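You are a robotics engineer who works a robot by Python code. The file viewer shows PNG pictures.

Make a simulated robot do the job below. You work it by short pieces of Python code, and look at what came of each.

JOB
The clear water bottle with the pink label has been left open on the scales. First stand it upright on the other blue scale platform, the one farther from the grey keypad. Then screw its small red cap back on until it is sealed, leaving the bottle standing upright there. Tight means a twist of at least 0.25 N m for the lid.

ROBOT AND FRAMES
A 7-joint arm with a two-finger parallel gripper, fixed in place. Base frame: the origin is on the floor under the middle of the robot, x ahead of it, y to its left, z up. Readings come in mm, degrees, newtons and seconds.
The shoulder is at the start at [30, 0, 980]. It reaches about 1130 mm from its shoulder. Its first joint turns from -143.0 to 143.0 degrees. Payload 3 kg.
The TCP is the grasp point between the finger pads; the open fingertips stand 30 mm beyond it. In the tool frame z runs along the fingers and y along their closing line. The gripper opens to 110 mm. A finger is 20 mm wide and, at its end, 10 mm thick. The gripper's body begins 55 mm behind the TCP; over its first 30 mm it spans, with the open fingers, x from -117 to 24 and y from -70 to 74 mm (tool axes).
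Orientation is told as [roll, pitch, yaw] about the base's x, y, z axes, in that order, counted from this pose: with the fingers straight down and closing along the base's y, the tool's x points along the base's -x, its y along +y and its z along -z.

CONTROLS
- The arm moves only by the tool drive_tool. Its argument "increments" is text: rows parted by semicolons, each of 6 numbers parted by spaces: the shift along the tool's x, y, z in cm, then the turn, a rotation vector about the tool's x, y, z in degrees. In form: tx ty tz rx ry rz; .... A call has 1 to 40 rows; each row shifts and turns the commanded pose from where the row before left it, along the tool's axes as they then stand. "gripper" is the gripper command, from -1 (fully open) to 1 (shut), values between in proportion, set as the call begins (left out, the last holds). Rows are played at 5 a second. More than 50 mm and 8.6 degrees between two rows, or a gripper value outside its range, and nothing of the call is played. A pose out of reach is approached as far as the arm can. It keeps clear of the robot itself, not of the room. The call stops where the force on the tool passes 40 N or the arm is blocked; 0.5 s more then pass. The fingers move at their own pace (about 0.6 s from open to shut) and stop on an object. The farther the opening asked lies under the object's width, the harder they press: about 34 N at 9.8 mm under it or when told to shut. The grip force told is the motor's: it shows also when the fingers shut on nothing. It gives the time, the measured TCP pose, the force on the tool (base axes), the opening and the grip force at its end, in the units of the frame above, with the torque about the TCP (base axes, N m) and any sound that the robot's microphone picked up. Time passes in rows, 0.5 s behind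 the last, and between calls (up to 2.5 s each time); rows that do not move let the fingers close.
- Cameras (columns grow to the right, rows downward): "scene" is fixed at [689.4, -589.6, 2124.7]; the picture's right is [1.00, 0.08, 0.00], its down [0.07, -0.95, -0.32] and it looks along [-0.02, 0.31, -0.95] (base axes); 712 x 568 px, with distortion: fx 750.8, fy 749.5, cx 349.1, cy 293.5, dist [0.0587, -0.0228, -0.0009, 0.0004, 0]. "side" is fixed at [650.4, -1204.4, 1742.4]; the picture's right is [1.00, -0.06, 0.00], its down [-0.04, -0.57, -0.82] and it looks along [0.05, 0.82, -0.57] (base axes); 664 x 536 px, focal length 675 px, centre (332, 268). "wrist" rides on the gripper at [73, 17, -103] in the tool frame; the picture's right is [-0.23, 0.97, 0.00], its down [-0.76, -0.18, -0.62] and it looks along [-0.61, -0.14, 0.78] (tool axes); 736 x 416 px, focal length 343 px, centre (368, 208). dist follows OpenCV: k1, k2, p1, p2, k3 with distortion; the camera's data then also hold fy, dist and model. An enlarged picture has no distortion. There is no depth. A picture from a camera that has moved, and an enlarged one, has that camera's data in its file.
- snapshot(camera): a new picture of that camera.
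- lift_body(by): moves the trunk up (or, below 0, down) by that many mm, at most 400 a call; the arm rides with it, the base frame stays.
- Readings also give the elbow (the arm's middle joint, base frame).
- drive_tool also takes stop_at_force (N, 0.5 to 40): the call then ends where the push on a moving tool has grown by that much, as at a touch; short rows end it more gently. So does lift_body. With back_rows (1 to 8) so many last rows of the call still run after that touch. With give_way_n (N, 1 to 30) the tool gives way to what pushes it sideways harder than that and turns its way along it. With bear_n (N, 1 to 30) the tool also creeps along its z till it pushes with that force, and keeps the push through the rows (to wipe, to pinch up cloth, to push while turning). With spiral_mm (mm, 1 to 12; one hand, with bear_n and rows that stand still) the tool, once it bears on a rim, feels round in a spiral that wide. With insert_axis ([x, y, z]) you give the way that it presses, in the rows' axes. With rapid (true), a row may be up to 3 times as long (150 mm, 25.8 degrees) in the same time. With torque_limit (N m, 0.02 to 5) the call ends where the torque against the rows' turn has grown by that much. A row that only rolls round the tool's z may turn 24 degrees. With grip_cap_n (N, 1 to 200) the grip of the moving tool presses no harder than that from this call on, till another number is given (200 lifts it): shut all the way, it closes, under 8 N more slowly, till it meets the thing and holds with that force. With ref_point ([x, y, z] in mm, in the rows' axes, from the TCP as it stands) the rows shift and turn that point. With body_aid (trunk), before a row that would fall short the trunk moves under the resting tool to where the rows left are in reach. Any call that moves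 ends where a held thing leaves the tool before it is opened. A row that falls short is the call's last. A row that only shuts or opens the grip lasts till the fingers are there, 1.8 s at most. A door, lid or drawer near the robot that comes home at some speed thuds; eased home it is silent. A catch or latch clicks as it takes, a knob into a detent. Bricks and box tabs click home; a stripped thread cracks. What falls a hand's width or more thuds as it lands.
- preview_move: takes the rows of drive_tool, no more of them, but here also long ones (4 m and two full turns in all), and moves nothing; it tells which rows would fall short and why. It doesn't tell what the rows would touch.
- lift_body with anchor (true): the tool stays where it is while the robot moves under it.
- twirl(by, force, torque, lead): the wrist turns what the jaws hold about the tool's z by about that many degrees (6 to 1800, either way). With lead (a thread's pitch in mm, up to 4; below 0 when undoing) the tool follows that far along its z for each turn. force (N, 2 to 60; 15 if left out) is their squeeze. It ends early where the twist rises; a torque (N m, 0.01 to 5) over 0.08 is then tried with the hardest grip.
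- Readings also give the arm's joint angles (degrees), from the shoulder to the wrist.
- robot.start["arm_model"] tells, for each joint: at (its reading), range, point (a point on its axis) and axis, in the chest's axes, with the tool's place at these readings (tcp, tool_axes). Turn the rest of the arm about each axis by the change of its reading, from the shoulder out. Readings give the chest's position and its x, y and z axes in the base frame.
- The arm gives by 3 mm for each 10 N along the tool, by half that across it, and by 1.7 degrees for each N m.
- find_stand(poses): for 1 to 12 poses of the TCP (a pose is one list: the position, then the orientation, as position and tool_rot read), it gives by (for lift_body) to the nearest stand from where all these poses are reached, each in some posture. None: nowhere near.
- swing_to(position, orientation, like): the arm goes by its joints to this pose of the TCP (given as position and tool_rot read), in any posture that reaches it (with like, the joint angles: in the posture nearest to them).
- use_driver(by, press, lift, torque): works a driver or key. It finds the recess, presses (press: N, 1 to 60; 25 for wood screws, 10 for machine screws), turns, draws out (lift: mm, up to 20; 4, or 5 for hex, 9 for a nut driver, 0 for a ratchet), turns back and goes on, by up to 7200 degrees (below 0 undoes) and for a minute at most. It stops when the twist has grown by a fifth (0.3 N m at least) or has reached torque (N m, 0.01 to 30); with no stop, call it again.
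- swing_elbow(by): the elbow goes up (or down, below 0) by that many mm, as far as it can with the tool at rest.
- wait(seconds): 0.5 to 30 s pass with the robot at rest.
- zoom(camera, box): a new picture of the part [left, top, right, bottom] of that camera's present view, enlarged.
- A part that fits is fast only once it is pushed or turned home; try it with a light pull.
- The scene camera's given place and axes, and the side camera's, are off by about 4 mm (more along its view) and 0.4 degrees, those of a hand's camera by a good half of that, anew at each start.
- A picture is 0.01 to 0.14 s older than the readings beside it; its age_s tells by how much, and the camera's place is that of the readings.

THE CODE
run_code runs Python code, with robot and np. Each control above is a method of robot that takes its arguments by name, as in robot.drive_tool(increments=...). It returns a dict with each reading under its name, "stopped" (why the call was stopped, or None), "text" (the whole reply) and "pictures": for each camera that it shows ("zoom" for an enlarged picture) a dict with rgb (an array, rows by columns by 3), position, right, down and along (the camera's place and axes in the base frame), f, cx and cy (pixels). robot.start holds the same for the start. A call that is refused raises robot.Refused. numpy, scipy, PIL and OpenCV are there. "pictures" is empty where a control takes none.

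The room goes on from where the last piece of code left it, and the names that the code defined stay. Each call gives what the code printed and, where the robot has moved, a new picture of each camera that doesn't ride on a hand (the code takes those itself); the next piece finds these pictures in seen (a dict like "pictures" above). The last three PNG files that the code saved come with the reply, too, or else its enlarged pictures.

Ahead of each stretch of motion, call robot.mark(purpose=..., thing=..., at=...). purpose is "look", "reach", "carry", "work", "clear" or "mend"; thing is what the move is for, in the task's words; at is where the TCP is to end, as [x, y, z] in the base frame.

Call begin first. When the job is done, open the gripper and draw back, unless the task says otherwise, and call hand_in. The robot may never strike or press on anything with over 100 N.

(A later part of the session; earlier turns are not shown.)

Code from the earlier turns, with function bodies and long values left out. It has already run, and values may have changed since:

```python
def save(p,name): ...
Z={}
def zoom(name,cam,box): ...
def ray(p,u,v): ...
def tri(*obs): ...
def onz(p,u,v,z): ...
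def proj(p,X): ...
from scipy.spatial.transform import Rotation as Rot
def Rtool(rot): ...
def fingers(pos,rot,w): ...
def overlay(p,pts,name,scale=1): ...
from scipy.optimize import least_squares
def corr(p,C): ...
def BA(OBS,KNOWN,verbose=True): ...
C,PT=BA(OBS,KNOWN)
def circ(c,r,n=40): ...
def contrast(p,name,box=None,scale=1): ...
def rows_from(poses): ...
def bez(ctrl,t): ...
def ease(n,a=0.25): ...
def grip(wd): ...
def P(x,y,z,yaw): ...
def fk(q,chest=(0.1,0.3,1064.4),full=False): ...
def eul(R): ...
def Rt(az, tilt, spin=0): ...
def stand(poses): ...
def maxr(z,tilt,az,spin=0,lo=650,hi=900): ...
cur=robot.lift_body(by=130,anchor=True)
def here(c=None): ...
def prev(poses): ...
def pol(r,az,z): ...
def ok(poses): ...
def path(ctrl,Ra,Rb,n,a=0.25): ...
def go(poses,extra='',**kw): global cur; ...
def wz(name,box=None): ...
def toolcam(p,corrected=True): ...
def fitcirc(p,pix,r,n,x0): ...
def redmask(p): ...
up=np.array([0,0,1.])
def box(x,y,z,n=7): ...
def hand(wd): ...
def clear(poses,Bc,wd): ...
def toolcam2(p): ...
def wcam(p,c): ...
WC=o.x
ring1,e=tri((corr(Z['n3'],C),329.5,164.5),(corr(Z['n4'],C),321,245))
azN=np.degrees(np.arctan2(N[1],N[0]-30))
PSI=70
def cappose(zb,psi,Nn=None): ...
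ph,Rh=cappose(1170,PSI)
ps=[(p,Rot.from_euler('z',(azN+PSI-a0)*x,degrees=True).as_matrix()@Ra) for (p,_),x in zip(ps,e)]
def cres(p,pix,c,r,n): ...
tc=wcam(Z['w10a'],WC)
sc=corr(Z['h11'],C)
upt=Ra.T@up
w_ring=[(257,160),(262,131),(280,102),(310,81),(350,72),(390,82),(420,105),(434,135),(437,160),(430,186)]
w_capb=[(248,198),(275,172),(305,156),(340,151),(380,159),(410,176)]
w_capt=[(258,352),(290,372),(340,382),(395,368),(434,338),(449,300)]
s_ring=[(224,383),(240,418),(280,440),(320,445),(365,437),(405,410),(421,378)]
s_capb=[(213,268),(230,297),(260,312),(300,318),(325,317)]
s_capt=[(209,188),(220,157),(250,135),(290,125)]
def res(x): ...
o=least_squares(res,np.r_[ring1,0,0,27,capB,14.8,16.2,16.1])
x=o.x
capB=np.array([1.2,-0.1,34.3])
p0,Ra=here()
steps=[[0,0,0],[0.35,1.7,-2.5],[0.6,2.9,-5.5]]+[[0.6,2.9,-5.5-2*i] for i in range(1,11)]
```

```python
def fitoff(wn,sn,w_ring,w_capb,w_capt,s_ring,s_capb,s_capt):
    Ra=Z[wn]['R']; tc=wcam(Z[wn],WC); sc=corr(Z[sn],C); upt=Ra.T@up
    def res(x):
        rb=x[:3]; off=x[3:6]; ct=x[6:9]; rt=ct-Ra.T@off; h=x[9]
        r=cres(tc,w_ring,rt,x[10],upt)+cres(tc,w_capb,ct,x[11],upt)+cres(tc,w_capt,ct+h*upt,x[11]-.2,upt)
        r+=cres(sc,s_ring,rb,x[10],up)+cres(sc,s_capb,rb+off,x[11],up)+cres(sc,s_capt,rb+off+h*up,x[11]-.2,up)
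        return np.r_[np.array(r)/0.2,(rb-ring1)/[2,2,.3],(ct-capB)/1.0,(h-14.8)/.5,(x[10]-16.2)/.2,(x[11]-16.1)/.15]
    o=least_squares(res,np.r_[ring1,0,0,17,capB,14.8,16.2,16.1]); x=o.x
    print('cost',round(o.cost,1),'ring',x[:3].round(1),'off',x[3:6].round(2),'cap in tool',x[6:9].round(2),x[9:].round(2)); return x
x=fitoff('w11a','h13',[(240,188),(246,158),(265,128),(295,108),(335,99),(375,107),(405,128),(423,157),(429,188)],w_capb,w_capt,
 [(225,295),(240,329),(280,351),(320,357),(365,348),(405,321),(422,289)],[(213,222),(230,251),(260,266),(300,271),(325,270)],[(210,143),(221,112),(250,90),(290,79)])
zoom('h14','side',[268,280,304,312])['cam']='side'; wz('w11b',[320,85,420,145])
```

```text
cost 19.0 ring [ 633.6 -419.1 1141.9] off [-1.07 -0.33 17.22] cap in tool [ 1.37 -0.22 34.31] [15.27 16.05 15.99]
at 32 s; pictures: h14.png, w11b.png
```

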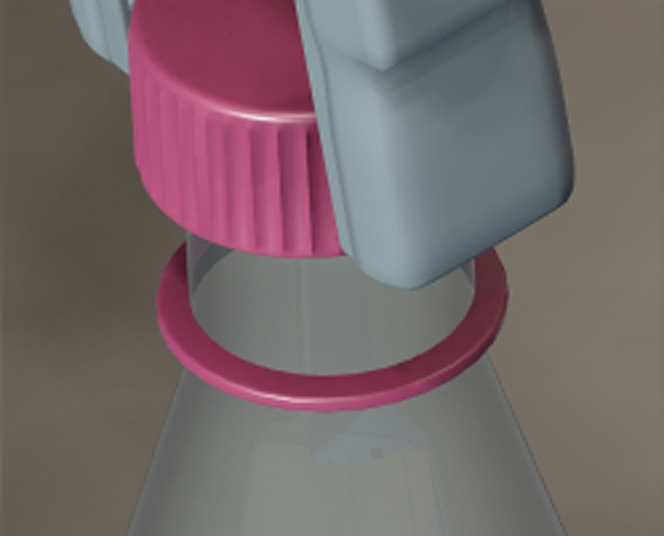

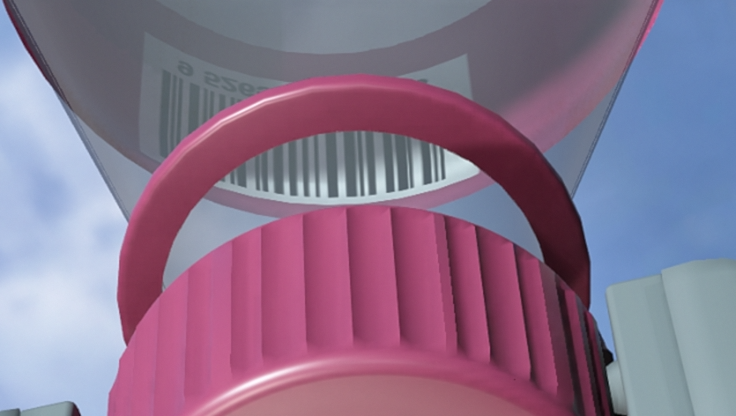

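```python
p0,Ra=here()
robot.mark(purpose='carry',thing='red cap',at=[float(x) for x in p0+[1.1,0.3,-10]])
go([(p0+np.array(d),Ra) for d in [[0,0,0],[0.2,0.05,1.6],[1.1,0.33,2.0]]])
wz('w12a',[320,85,420,145]); zoom('h15','side',[268,280,304,312])['cam']='side'
```

```text
t: 32.0
position: [630.2, -417.6, 1193.8]
tool_rot: [0.0, -7.1, 35.1]
contact_force: [-0.7, -0.1, -0.6]
ft_torque: [-0.02, 0.01, 0.01]
width: 30.8
grip_force: 20.6
joint angles: [49.6, 22.7, -7.7, 2.4, 12.5, 32.8, -68.1]
elbow: [402.8, -305.7, 1445.1]
joints allow a turn about the tool's z of: [250.0, -110.0]
trunk travel left (down, up): [-484.0, 6.0]
chest position: [0.7, 0.0, 1189.3]
chest axes: [[1.0, 0.0, -0.0006], [0.0, 1.0, 0.0], [0.0006, 0.0, 1.0]]
at 32 s; pictures: scene, side, w12a.png, h15.png
```

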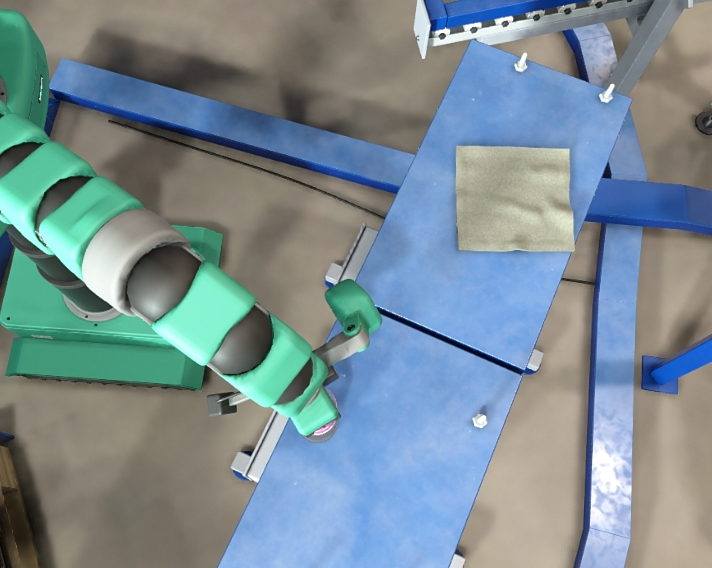

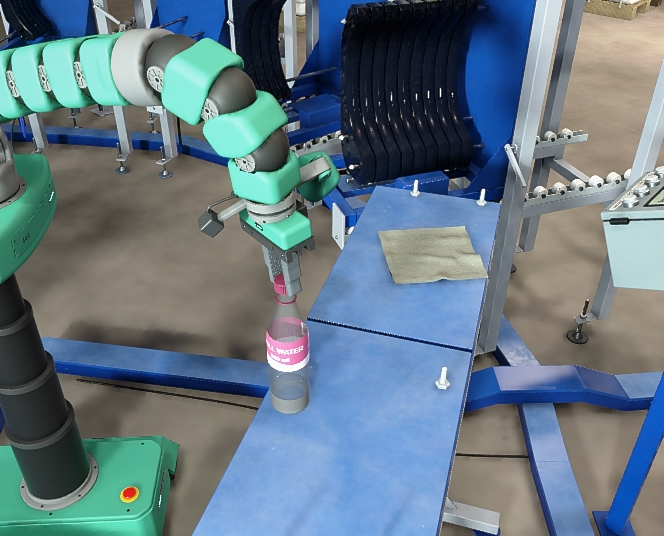

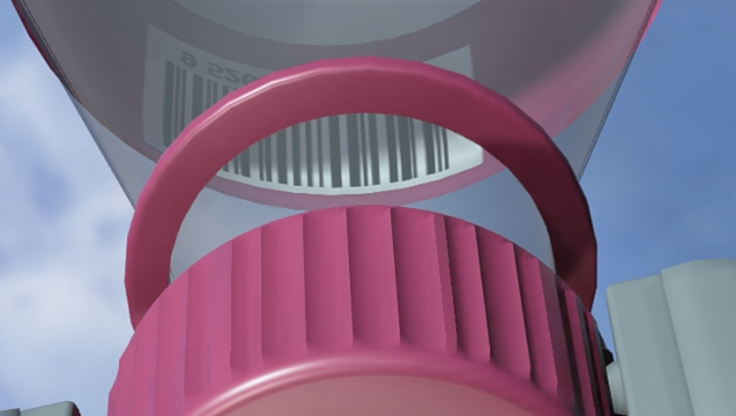

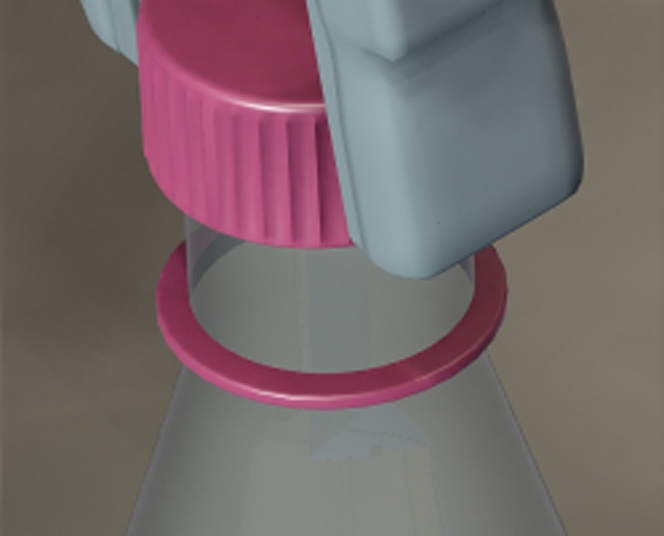

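```python
p0,Ra=here()
steps=[[0,0,0],[0.15,0.4,-0.5]]+[[0.15,0.4,-0.5-1.5*i] for i in range(1,12)]
go([(p0+np.array(d),Ra) for d in steps],stop_at_force=5)
wz('w13a',[320,85,420,145]); zoom('h16','side',[268,280,304,312])['cam']='side'
```

```text
t: 34.8
position: [632.0, -418.5, 1183.3]
tool_rot: [-0.1, -7.2, 35.1]
contact_force: [0.8, 0.5, 2.4]
ft_torque: [0.03, -0.06, -0.02]
width: 30.8
grip_force: 20.4
joint angles: [49.6, 22.6, -7.8, 3.1, 12.7, 32.0, -68.5]
elbow: [402.7, -306.6, 1446.2]
joints allow a turn about the tool's z of: [250.0, -110.0]
trunk travel left (down, up): [-484.0, 6.0]
chest position: [0.6, 0.0, 1189.3]
chest axes: [[1.0, 0.0, -0.0006], [0.0, 1.0, 0.0], [0.0006, 0.0, 1.0]]
stopped in row 11: the force on the tool changed by as much as was asked; the commanded pose now lies on the row's line, as far along as the tool got
at 35 s; pictures: scene, side, w13a.png, h16.png
```

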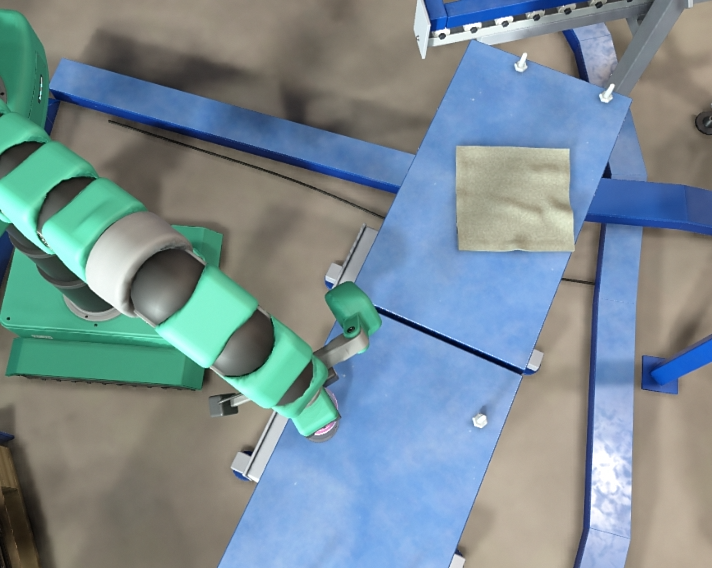

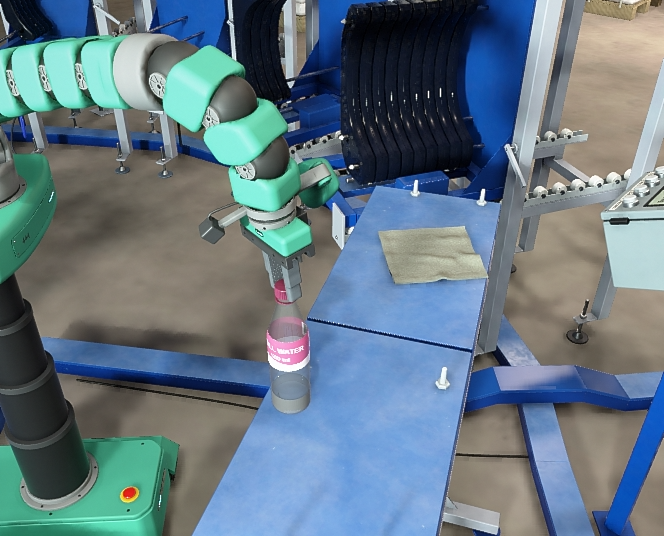

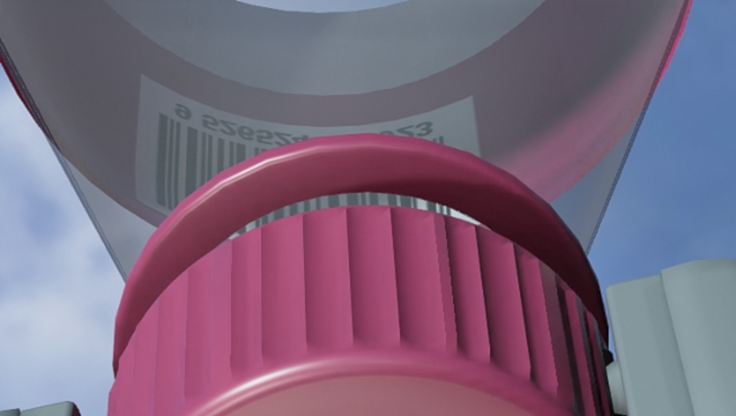

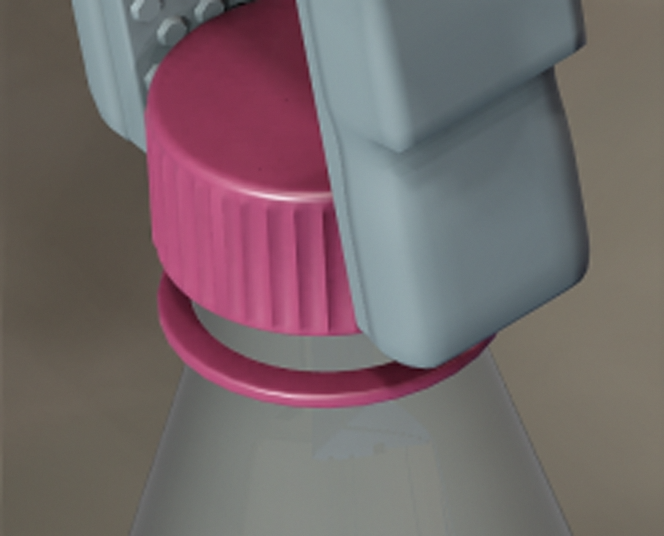

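```python
capB=np.array([1.3,-0.15,34.3]); dn=Rt(0,7.0).T@[0,0,-1.]
degs=[3,6]+[8.3]*17+[6,3]; print(sum(degs))
inc='; '.join('0 0 0 '+' '.join(f'{v:.4f}' for v in dn*a) for a in [0]+degs)
p0,Ra=here(); Rend=Rot.from_euler('z',-sum(degs),degrees=True).as_matrix()@Ra
robot.mark(purpose='work',thing='red cap',at=[float(x) for x in p0+Ra@capB-Rend@capB-[0,0,1.5]])
cur=robot.drive_tool(increments=inc,ref_point=[float(x) for x in capB],bear_n=8,insert_axis=[float(x) for x in dn],torque_limit=0.25); print(cur['text'])
wz('w14a',[250,60,510,210]); zoom('h17','side',[268,280,304,312])['cam']='side'; zoom('h18','side',[230,270,360,420])['cam']='side'
```

```text
159.10000000000002
t: 39.5
position: [635.1, -414.5, 1182.3]
tool_rot: [0.0, -7.2, -123.4]
contact_force: [-0.1, -0.1, 8.1]
ft_torque: [0.01, 0.03, 0.02]
width: 30.8
grip_force: 21.1
joint angles: [27.9, 23.8, 2.3, 1.5, -8.7, 34.2, 89.4]
elbow: [453.4, -256.2, 1430.8]
joints allow a turn about the tool's z of: [90.0, -270.0]
trunk travel left (down, up): [-484.0, 6.0]
chest position: [0.5, 0.0, 1189.4]
chest axes: [[1.0, 0.0, -0.0005], [0.0, 1.0, 0.0], [0.0005, 0.0, 1.0]]
at 40 s; pictures: scene, side, w14a.png, h17.png, h18.png
```

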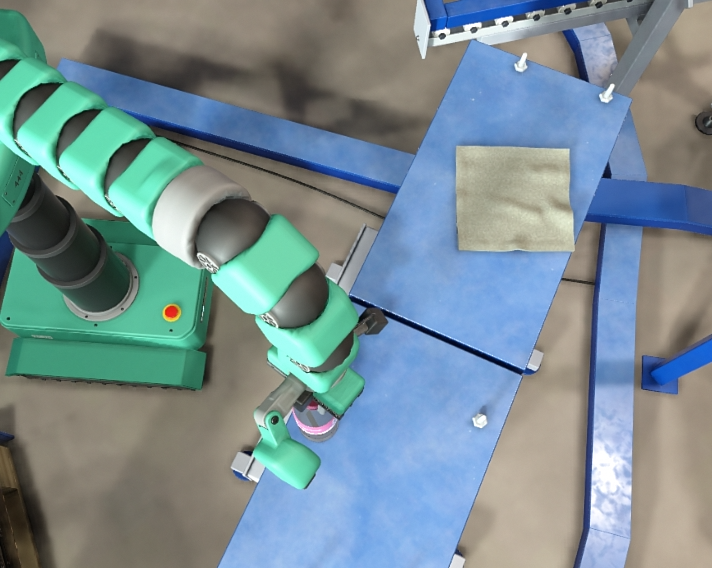

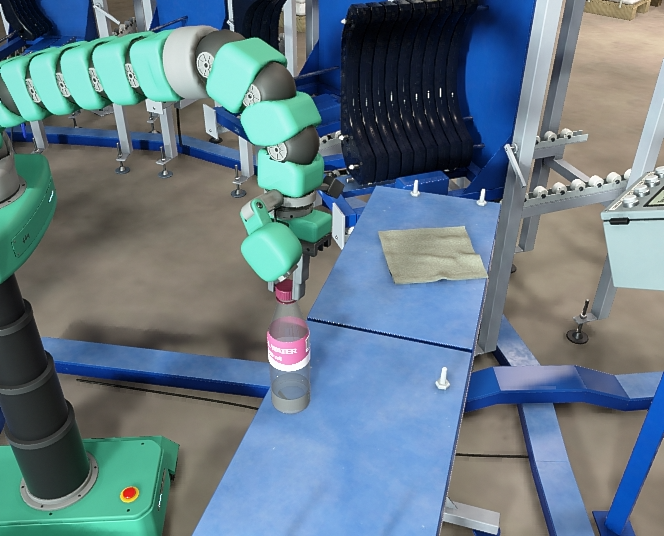

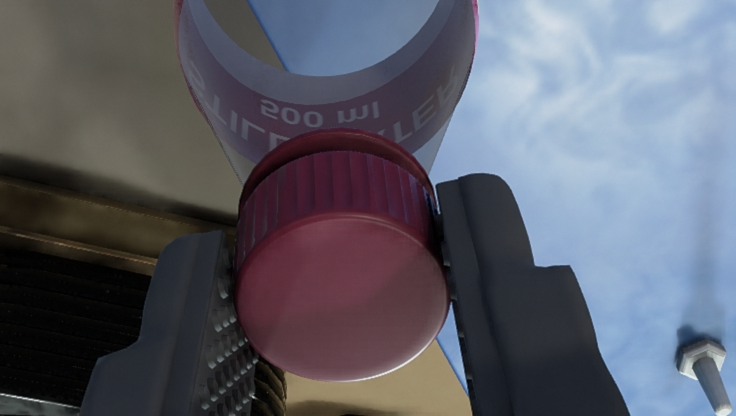

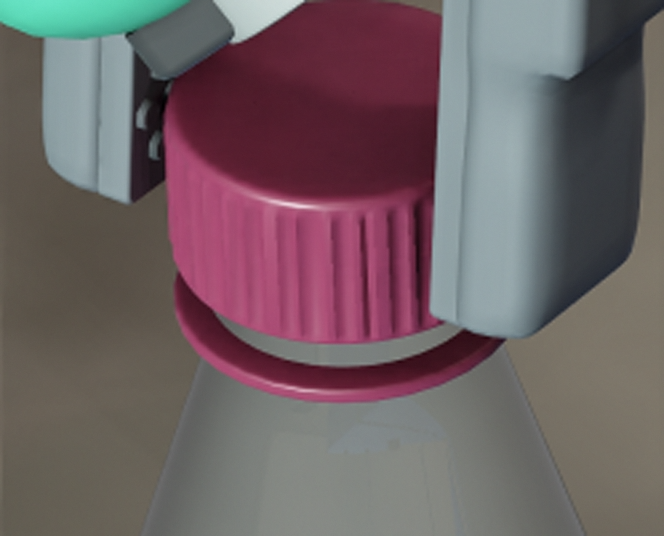

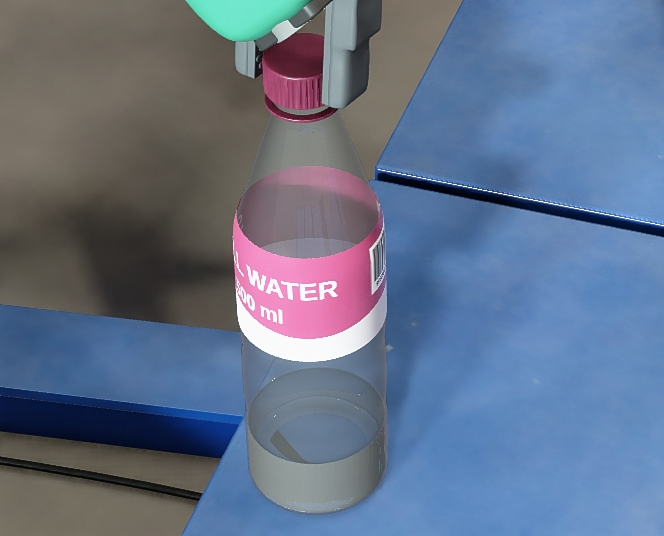

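```python
p0,Ra=here(); cb=p0+Ra@capB; y0=cur['tool_rot'][2]; print(cb)
def about(tilt,yaw,f):
    R=Rt(yaw,tilt); c=capB*(1-f)+np.array([0,0,33.2])*f; return (cb-R@c,R)
ps=[(p0-2.4*up,Ra),(p0,Ra),(p0,Ra),(p0,Ra),about(3.6,y0+5,0.5),about(0,y0+12,1)]
y1=azN+163; rem=y1-(y0+12); wts=np.array([15]+[23]*9+[16,7.]); wts*=rem/wts.sum(); print(rem,wts.max())
extra=''.join(f'; 0 0 0 0 0 {-a:.3f}' for a in wts)
robot.mark(purpose='work',thing='red cap',at=[float(x) for x in ps[-1][0]])
go(ps,extra=extra,gripper=grip(48))
wz('w15a',[250,60,510,210]); zoom('h19','side',[268,280,304,312])['cam']='side'; zoom('h20','side',[230,270,360,420])['cam']='side'
```

```text
[ 633.31827675 -416.92963605 1148.10753254]
239.6895653599347 22.501469401136728
t: 43.4
position: [633.8, -415.6, 1179.5]
tool_rot: [-0.3, 0.0, 128.0]
contact_force: [0.0, 0.4, -1.0]
ft_torque: [0.0, 0.04, 0.0]
width: 47.6
grip_force: 0.0
joint angles: [49.7, 24.5, -9.6, -0.1, 5.8, 35.2, -157.5]
elbow: [424.2, -298.1, 1423.0]
joints allow a turn about the tool's z of: [340.0, -10.0]
trunk travel left (down, up): [-484.0, 6.0]
chest position: [0.5, -0.2, 1190.1]
chest axes: [[1.0, 0.0, -0.0007], [0.0, 1.0, 0.0002], [0.0007, -0.0002, 1.0]]
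at 43 s; pictures: scene, side, w15a.png, h19.png, h20.png
```

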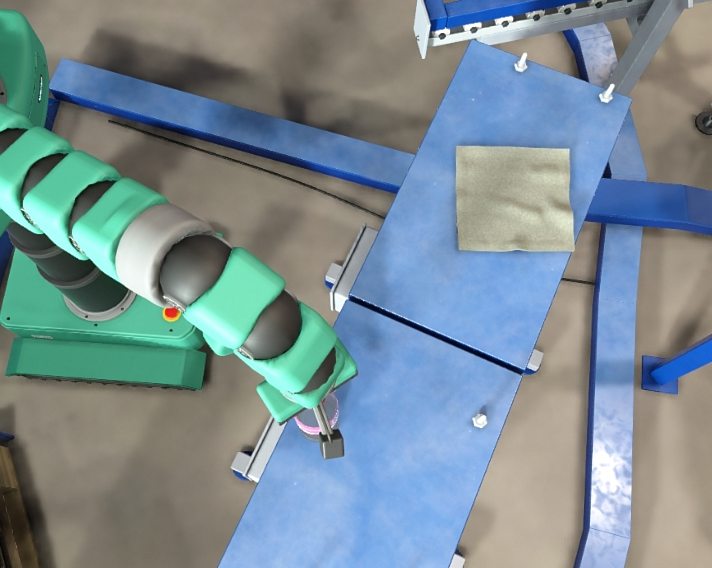

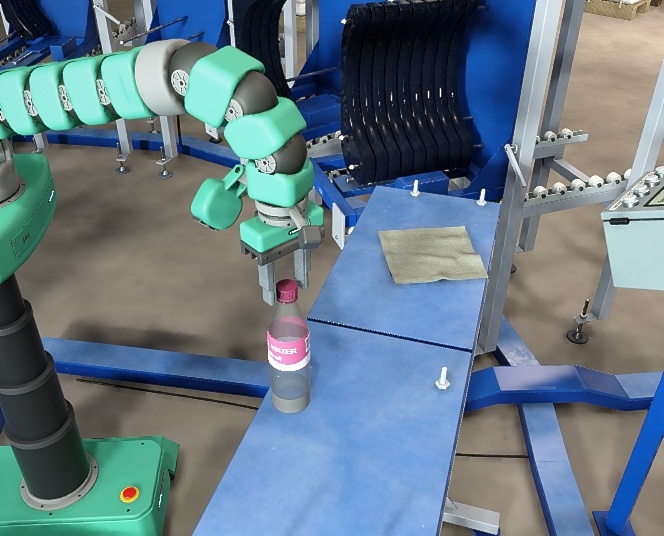

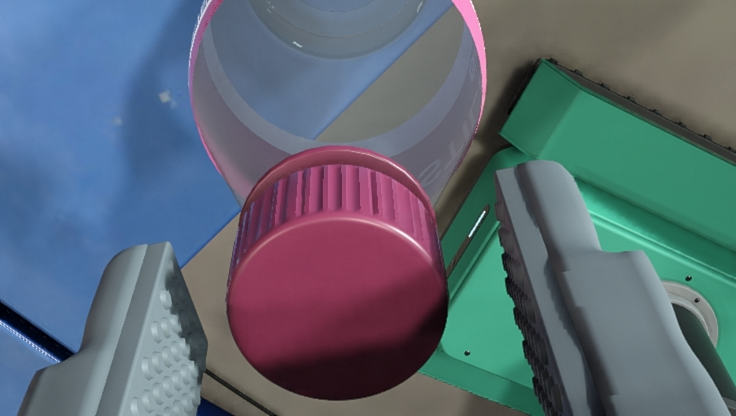

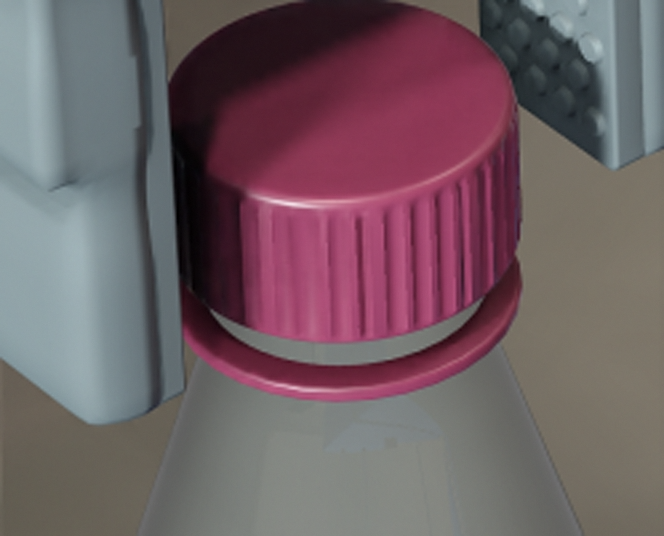

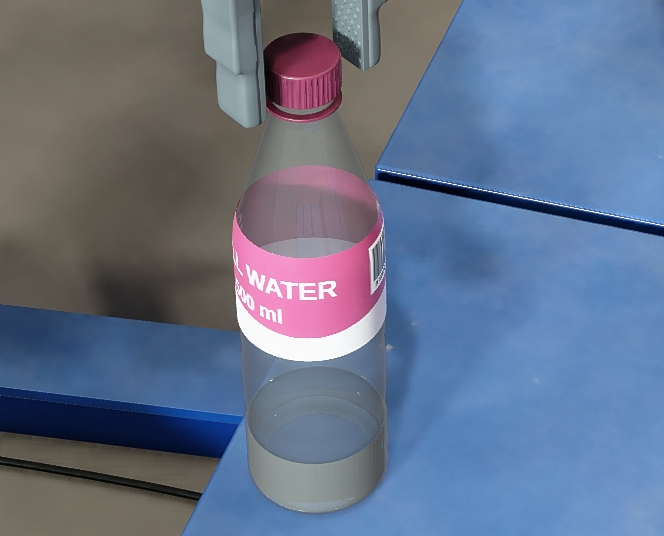

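```python
p0,Ra=here(); upt=Ra.T@up; tc=wcam(Z['w15a'],WC); sc=corr(Z['h19'],C)
w_t=[(226,310),(236,350),(275,387),(335,401),(395,387),(435,350),(448,305)]
w_b=[(262,190),(295,170),(335,163),(375,169),(405,187)]
w_r=[(258,182),(290,156),(335,145),(380,154),(415,182)]
def res(x): return np.r_[np.array(cres(tc,w_t,x[:3]+15.27*upt,15.8,upt)+cres(tc,w_b,x[:3],16,upt)+cres(tc,w_r,x[:3]-x[3]*upt,16.1,upt))/0.2]
o=least_squares(res,[0,0,32,5]); print(o.x.round(2),o.cost,np.sqrt(np.diag(np.linalg.inv(o.jac.T@o.jac))).round(2))
F4=fingers(cur['position'],cur['tool_rot'],cur['width']+2.3)
print(proj(sc,F4).round(0))
o_,d_=ray(sc,345,100); print('cap top',o_+d_*(1162.7-o_[2])/d_[2])
o_,d_=ray(sc,348,290); print('ring',o_+d_*(1141.9-o_[2])/d_[2])
overlay(sc,np.vstack([F4,circ(p0+Ra@o.x[:3],16),circ(p0+Ra@o.x[:3]+15.27*up,15.8)]),'o1.png')
```

```text
[ 0.46 -0.74 30.22  5.78] 3.778710361598661 [0.22 0.09 0.37 0.37]
[[476.  53.]
 [613. 150.]
 [560.  10.]
 [697. 107.]
 [ 45. 270.]
 [180. 373.]
 [-45. 315.]
 [ 91. 419.]]
cap top [ 635.65968339 -416.76339266 1162.7       ]
ring [ 635.22961455 -417.73350234 1141.9       ]
at 43 s; pictures: o1.png
```

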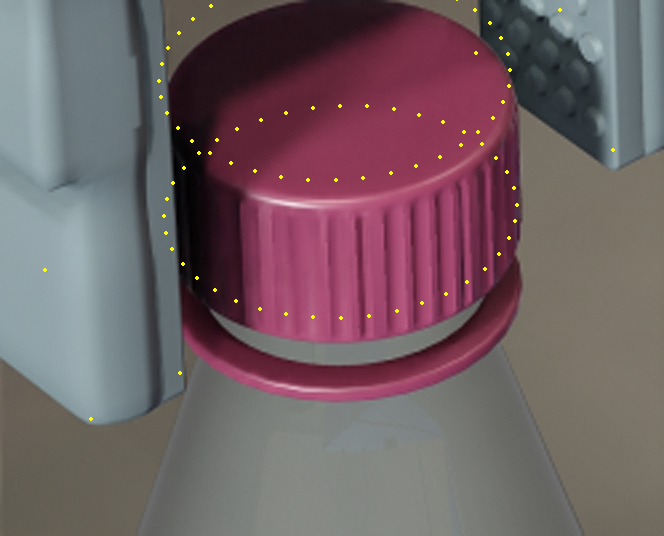

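```python
p0,Ra=here(); g=p0+Ra@[0.2,-0.6,-2.4]
robot.mark(purpose='work',thing='red cap',at=[float(x) for x in g])
go([(p0,Ra),(g,Ra),(g,Ra),(g,Ra),(g,Ra)],gripper=1,grip_cap_n=200)
wz('w16a',[250,60,510,210]); zoom('h21','side',[268,280,304,312])['cam']='side'
```

```text
t: 44.3
position: [634.3, -417.0, 1182.4]
tool_rot: [-0.2, -0.1, 127.7]
contact_force: [-0.2, 0.5, 0.3]
mean force: [-0.07, -0.27, 0.19]
ft_torque: [-0.01, 0.01, -0.03]
width: 30.6
grip_force: 33.9
joint angles: [49.4, 24.9, -9.4, -0.8, 5.3, 35.9, -157.4]
elbow: [421.0, -301.7, 1417.5]
joints allow a turn about the tool's z of: [340.0, -10.0]
trunk travel left (down, up): [-484.0, 6.0]
chest position: [0.5, -0.2, 1190.1]
chest axes: [[1.0, 0.0, -0.0008], [0.0, 1.0, 0.0002], [0.0008, -0.0002, 1.0]]
at 44 s; pictures: scene, side, w16a.png, h21.png
```

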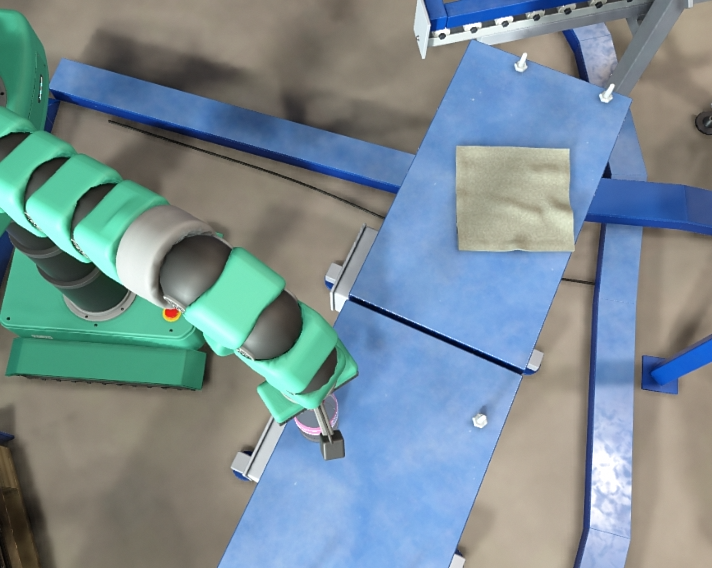

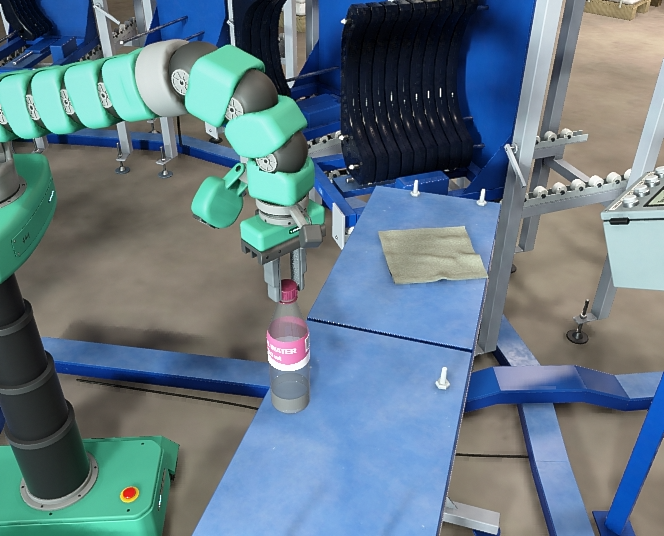

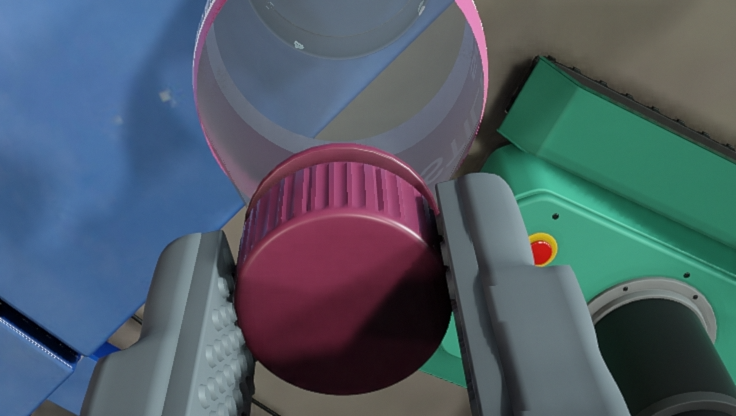

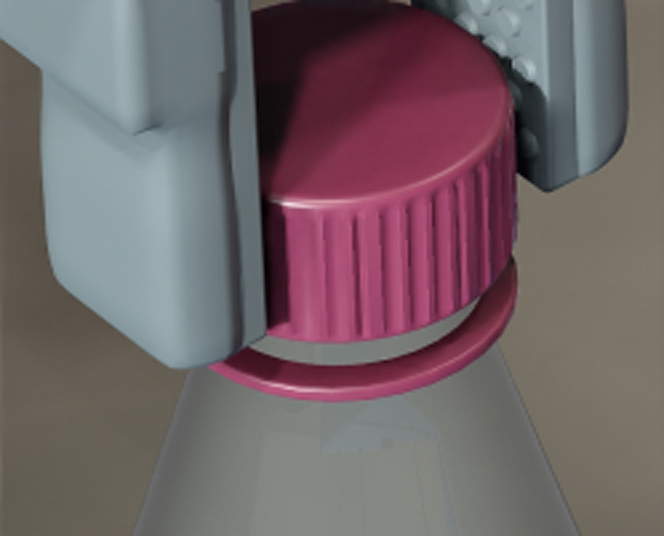

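```python
degs=[0,0,5,9]+[12]*25+[8,3]; print(sum(degs))
inc='; '.join(f'0 0 0 0 0 {a}' for a in degs)
robot.mark(purpose='work',thing='red cap',at=[float(x) for x in np.array(cur['position'])-[0,0,3]])
cur=robot.drive_tool(increments=inc,bear_n=22,torque_limit=0.25); print(cur['text'])
wz('w17a',[250,60,510,210]); zoom('h22','side',[268,280,304,312])['cam']='side'; zoom('h23','side',[230,270,360,420])['cam']='side'
```

```text
325
t: 52.3
position: [633.8, -416.1, 1179.5]
tool_rot: [0.1, 0.2, 163.2]
contact_force: [-0.6, 0.3, 22.4]
ft_torque: [0.12, 0.13, 0.19]
width: 30.6
grip_force: 33.6
joint angles: [12.9, 28.0, 14.3, -5.8, -3.2, 39.4, 153.9]
elbow: [463.1, -254.3, 1378.7]
joints allow a turn about the tool's z of: [10.0, -340.0]
trunk travel left (down, up): [-484.0, 6.0]
chest position: [-0.4, 0.7, 1190.6]
chest axes: [[1.0, 0.0, 0.0005], [0.0, 1.0, -0.0004], [-0.0005, 0.0004, 1.0]]
at 52 s; pictures: scene, side, w17a.png, h22.png, h23.png
```

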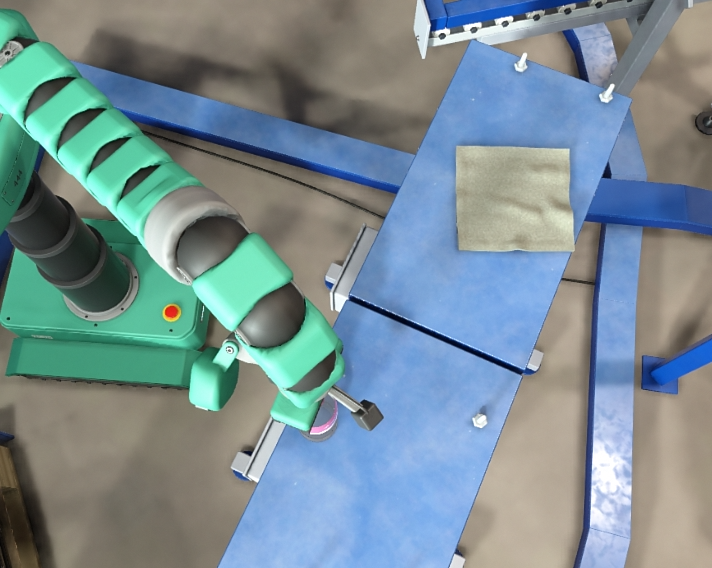

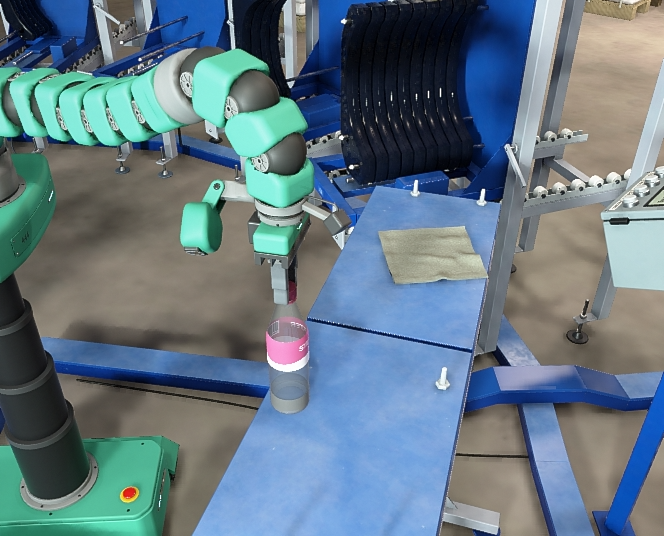

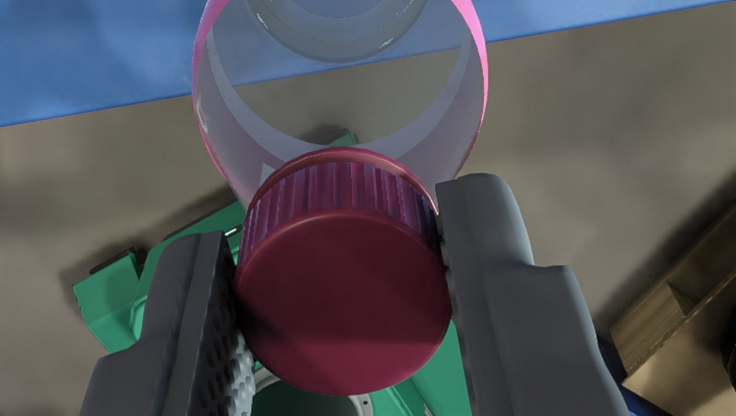

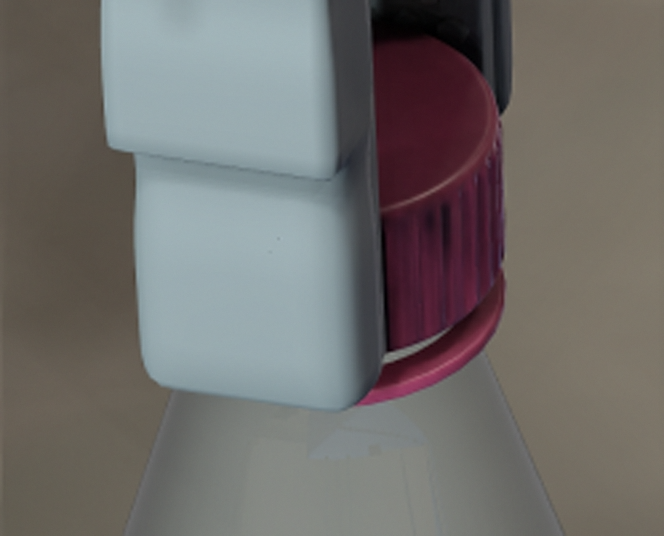

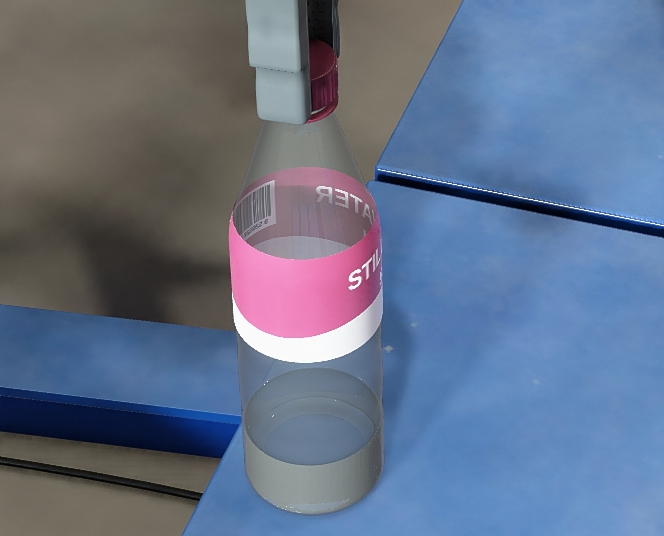

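```python
p0,Ra=here()
robot.mark(purpose='work',thing='red cap',at=[float(x) for x in p0])
cur=robot.drive_tool(increments='0 0 -0.33 0 0 0; 0 0 -0.33 0 0 0'); print(cur['text'])
extra='; '.join(f'0 0 0 0 0 {-a}' for a in [0,0,0,12,22,23,23,23,22,12])
cur=robot.drive_tool(increments=extra,gripper=grip(46)); print(cur['text'])
wz('w18a',[250,60,510,210]); zoom('h24','side',[268,280,304,312])['cam']='side'; zoom('h25','side',[230,270,360,420])['cam']='side'
```

```text
t: 53.1
position: [634.8, -416.6, 1180.0]
tool_rot: [-0.1, 0.1, 162.8]
contact_force: [-1.9, 1.5, 7.6]
ft_torque: [0.15, 0.18, 0.01]
width: 30.6
grip_force: 34.1
joint angles: [15.2, 26.4, 12.6, -3.4, -4.8, 37.8, 155.3]
elbow: [455.1, -258.2, 1394.6]
joints allow a turn about the tool's z of: [10.0, -340.0]
trunk travel left (down, up): [-485.0, 5.0]
chest position: [0.3, -0.6, 1188.0]
chest axes: [[1.0, 0.0, 0.0], [0.0, 1.0, -0.0002], [0.0, 0.0002, 1.0]]
t: 56.3
position: [634.2, -415.2, 1174.8]
tool_rot: [0.0, 0.2, -59.9]
contact_force: [0.1, 0.3, 0.8]
ft_torque: [-0.03, 0.02, 0.01]
width: 45.7
grip_force: 0.1
joint angles: [40.7, 23.9, -4.0, 1.4, 2.7, 34.2, 27.3]
elbow: [432.0, -286.2, 1428.1]
joints allow a turn about the tool's z of: [150.0, -200.0]
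trunk travel left (down, up): [-483.0, 7.0]
chest position: [0.8, 1.2, 1189.0]
chest axes: [[1.0, 0.0, -0.0008], [0.0, 1.0, -0.0001], [0.0008, 0.0001, 1.0]]
at 56 s; pictures: scene, side, w18a.png, h24.png, h25.png
```

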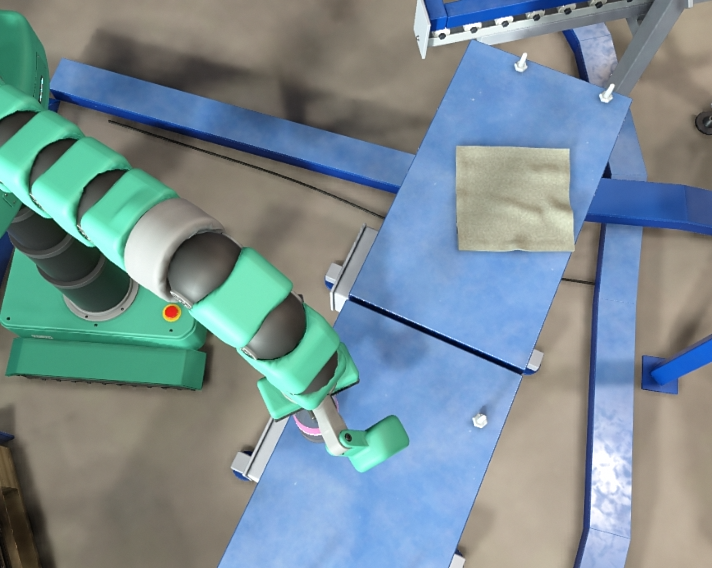

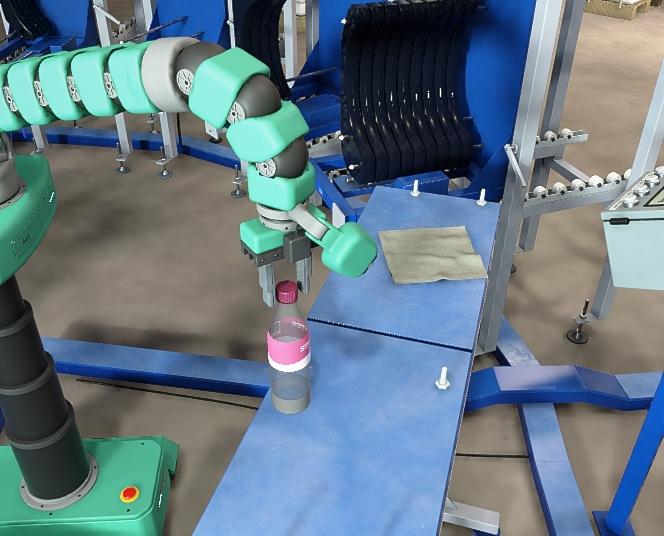

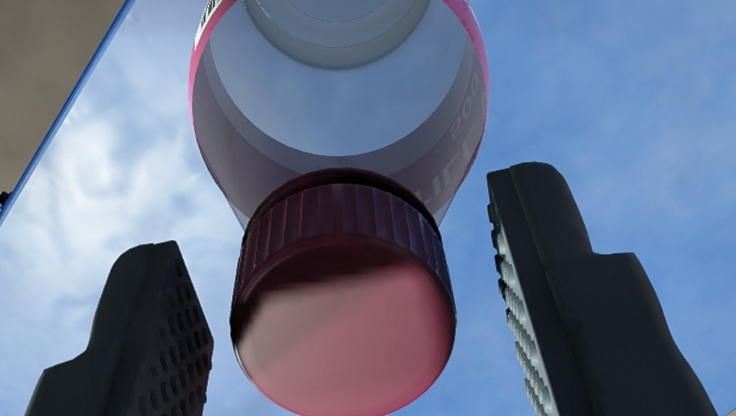

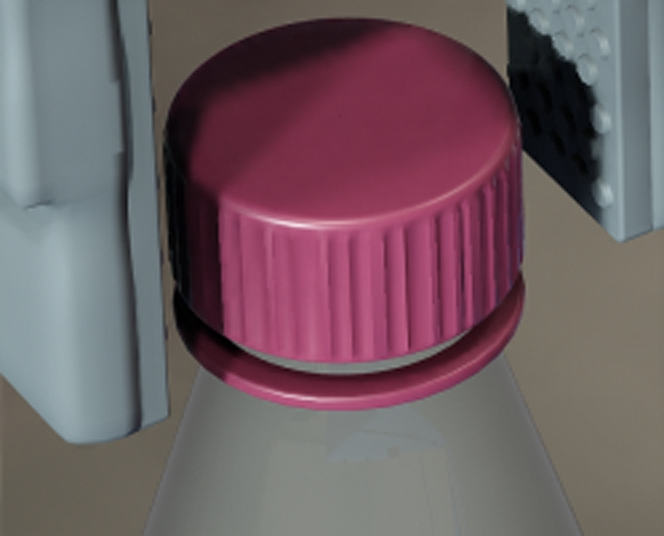

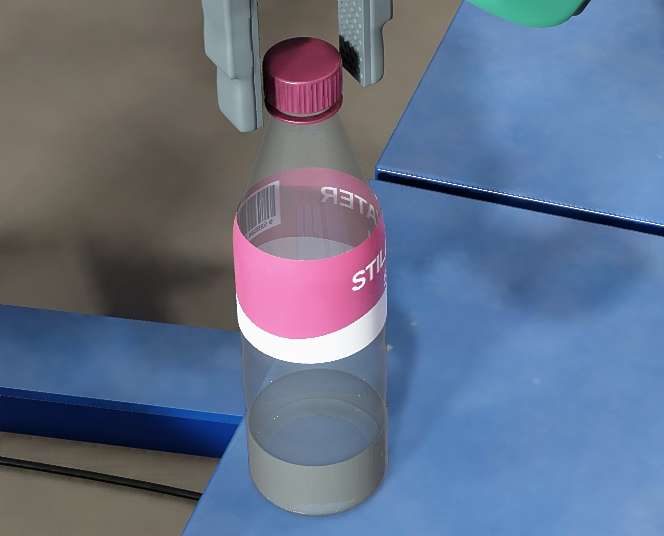

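```python
p0,Ra=here(); upt=Ra.T@up; wz('w18b',[250,80,510,230]); tc=wcam(Z['w18b'],WC); sc=corr(Z['h24'],C)
dv=-55.5
w_t=[(u,v+dv) for u,v in [(231,330),(240,365),(265,398),(290,414),(395,411),(425,392),(448,362),(457,325)]]
w_b=[(u,v+dv) for u,v in [(262,214),(295,191),(335,183),(375,188),(410,207)]]
w_r=[(u,v+dv) for u,v in [(260,205),(295,178),(340,168),(385,177),(420,204)]]
o=least_squares(res,[0,0,28,5]); print(o.x.round(2),o.cost,np.sqrt(np.diag(np.linalg.inv(o.jac.T@o.jac))).round(2))
F4=fingers(cur['position'],cur['tool_rot'],cur['width']+2.3)
overlay(sc,np.vstack([F4,circ(p0+Ra@o.x[:3],16),circ(p0+Ra@o.x[:3]+15.27*up,15.8)]),'o1.png')
T=np.linspace(0,2*np.pi,40); cc=np.stack([np.cos(T),np.sin(T),0*T],1)
overlay(tc,np.vstack([o.x[:3]+16*cc,o.x[:3]+15.8*cc+15.27*upt]),'o2.png')
```

```text
[-1.31 -0.32 27.    4.59] 7.441124163071702 [0.22 0.08 0.34 0.35]
Traceback (most recent call last):
  File "code45", line 11, in <module>
    overlay(tc,np.vstack([o.x[:3]+16*cc,o.x[:3]+15.8*cc+15.27*upt]),'o2.png')
    ~~~~~~~^^^^^^^^^^^^^^^^^^^^^^^^^^^^^^^^^^^^^^^^^^^^^^^^^^^^^^^^^^^^^^^^^^
  File "code5", line 14, in overlay
    im=Image.fromarray(np.asarray(p['rgb']).astype(np.uint8)); im=im.resize((im.width*scale,im.height*scale),Image.LANCZOS); d=ImageDraw.Draw(im)
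                                  ~^^^^^^^
KeyError: 'rgb'
at 56 s; pictures: w18b.png, o1.png
```

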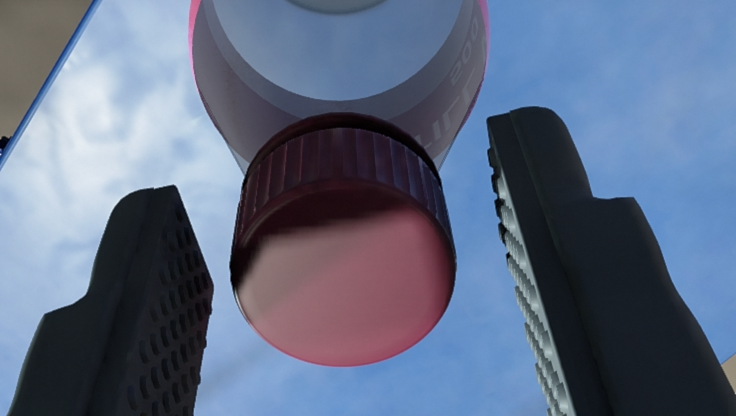

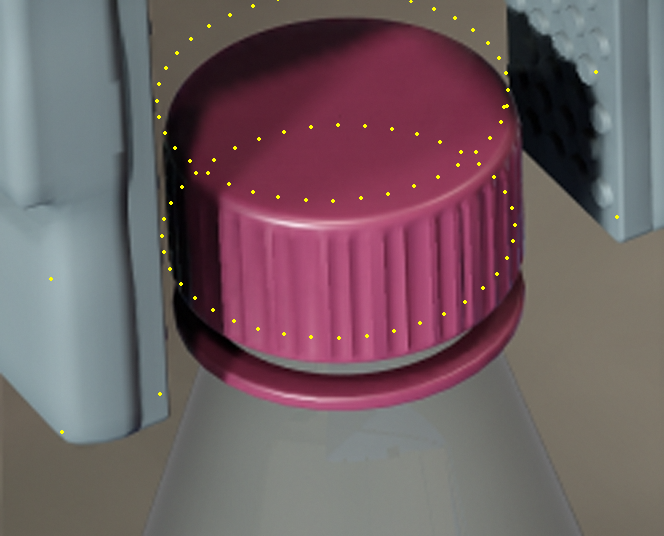

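```python
p0,Ra=here()
robot.mark(purpose='work',thing='red cap',at=[float(x) for x in p0+Ra@[-1.4,-0.3,-5.8]])
cur=robot.drive_tool(increments='-0.14 -0.03 -0.58 0 0 0'); 
cur=robot.drive_tool(increments='0 0 0 0 0 0; 0 0 0 0 0 0; 0 0 0 0 0 0',gripper=1); print(cur['text'])
wz('w19a',[250,60,510,210])
cur=robot.drive_tool(increments='; '.join(['0 0 0.2 0 0 0']*5+['0 0 0 0 0 0']*3)); print(cur['text'])
wz('w19b',[250,60,510,210]); zoom('h26','side',[268,280,304,312])['cam']='side'
```

```text
t: 58.3
position: [635.2, -416.8, 1182.5]
tool_rot: [0.2, 0.0, -60.2]
contact_force: [2.1, -1.2, 3.9]
mean force: [0.2, -0.25, 1.76]
ft_torque: [-0.09, -0.05, 0.0]
width: 30.3
grip_force: 33.3
joint angles: [40.6, 24.0, -3.8, 0.9, 2.5, 34.7, 27.5]
elbow: [434.3, -286.7, 1428.5]
joints allow a turn about the tool's z of: [150.0, -200.0]
trunk travel left (down, up): [-483.0, 7.0]
chest position: [0.5, 1.1, 1189.1]
chest axes: [[1.0, 0.0, -0.0006], [0.0, 1.0, 0.0], [0.0006, 0.0, 1.0]]
t: 60.0
position: [635.1, -417.7, 1180.2]
tool_rot: [0.3, -0.1, -60.2]
contact_force: [1.7, -0.3, 21.7]
mean force: [0.56, -0.81, 21.54]
ft_torque: [0.07, 0.08, -0.01]
width: 30.3
grip_force: 34.0
joint angles: [40.5, 24.1, -3.7, 0.9, 2.5, 34.7, 27.5]
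elbow: [433.3, -289.6, 1425.7]
joints allow a turn about the tool's z of: [150.0, -200.0]
trunk travel left (down, up): [-483.0, 7.0]
chest position: [-0.4, 0.4, 1187.9]
chest axes: [[1.0, 0.0, 0.0004], [0.0, 1.0, -0.0005], [-0.0004, 0.0005, 1.0]]
at 60 s; pictures: scene, side, w19a.png, w19b.png, h26.png
```

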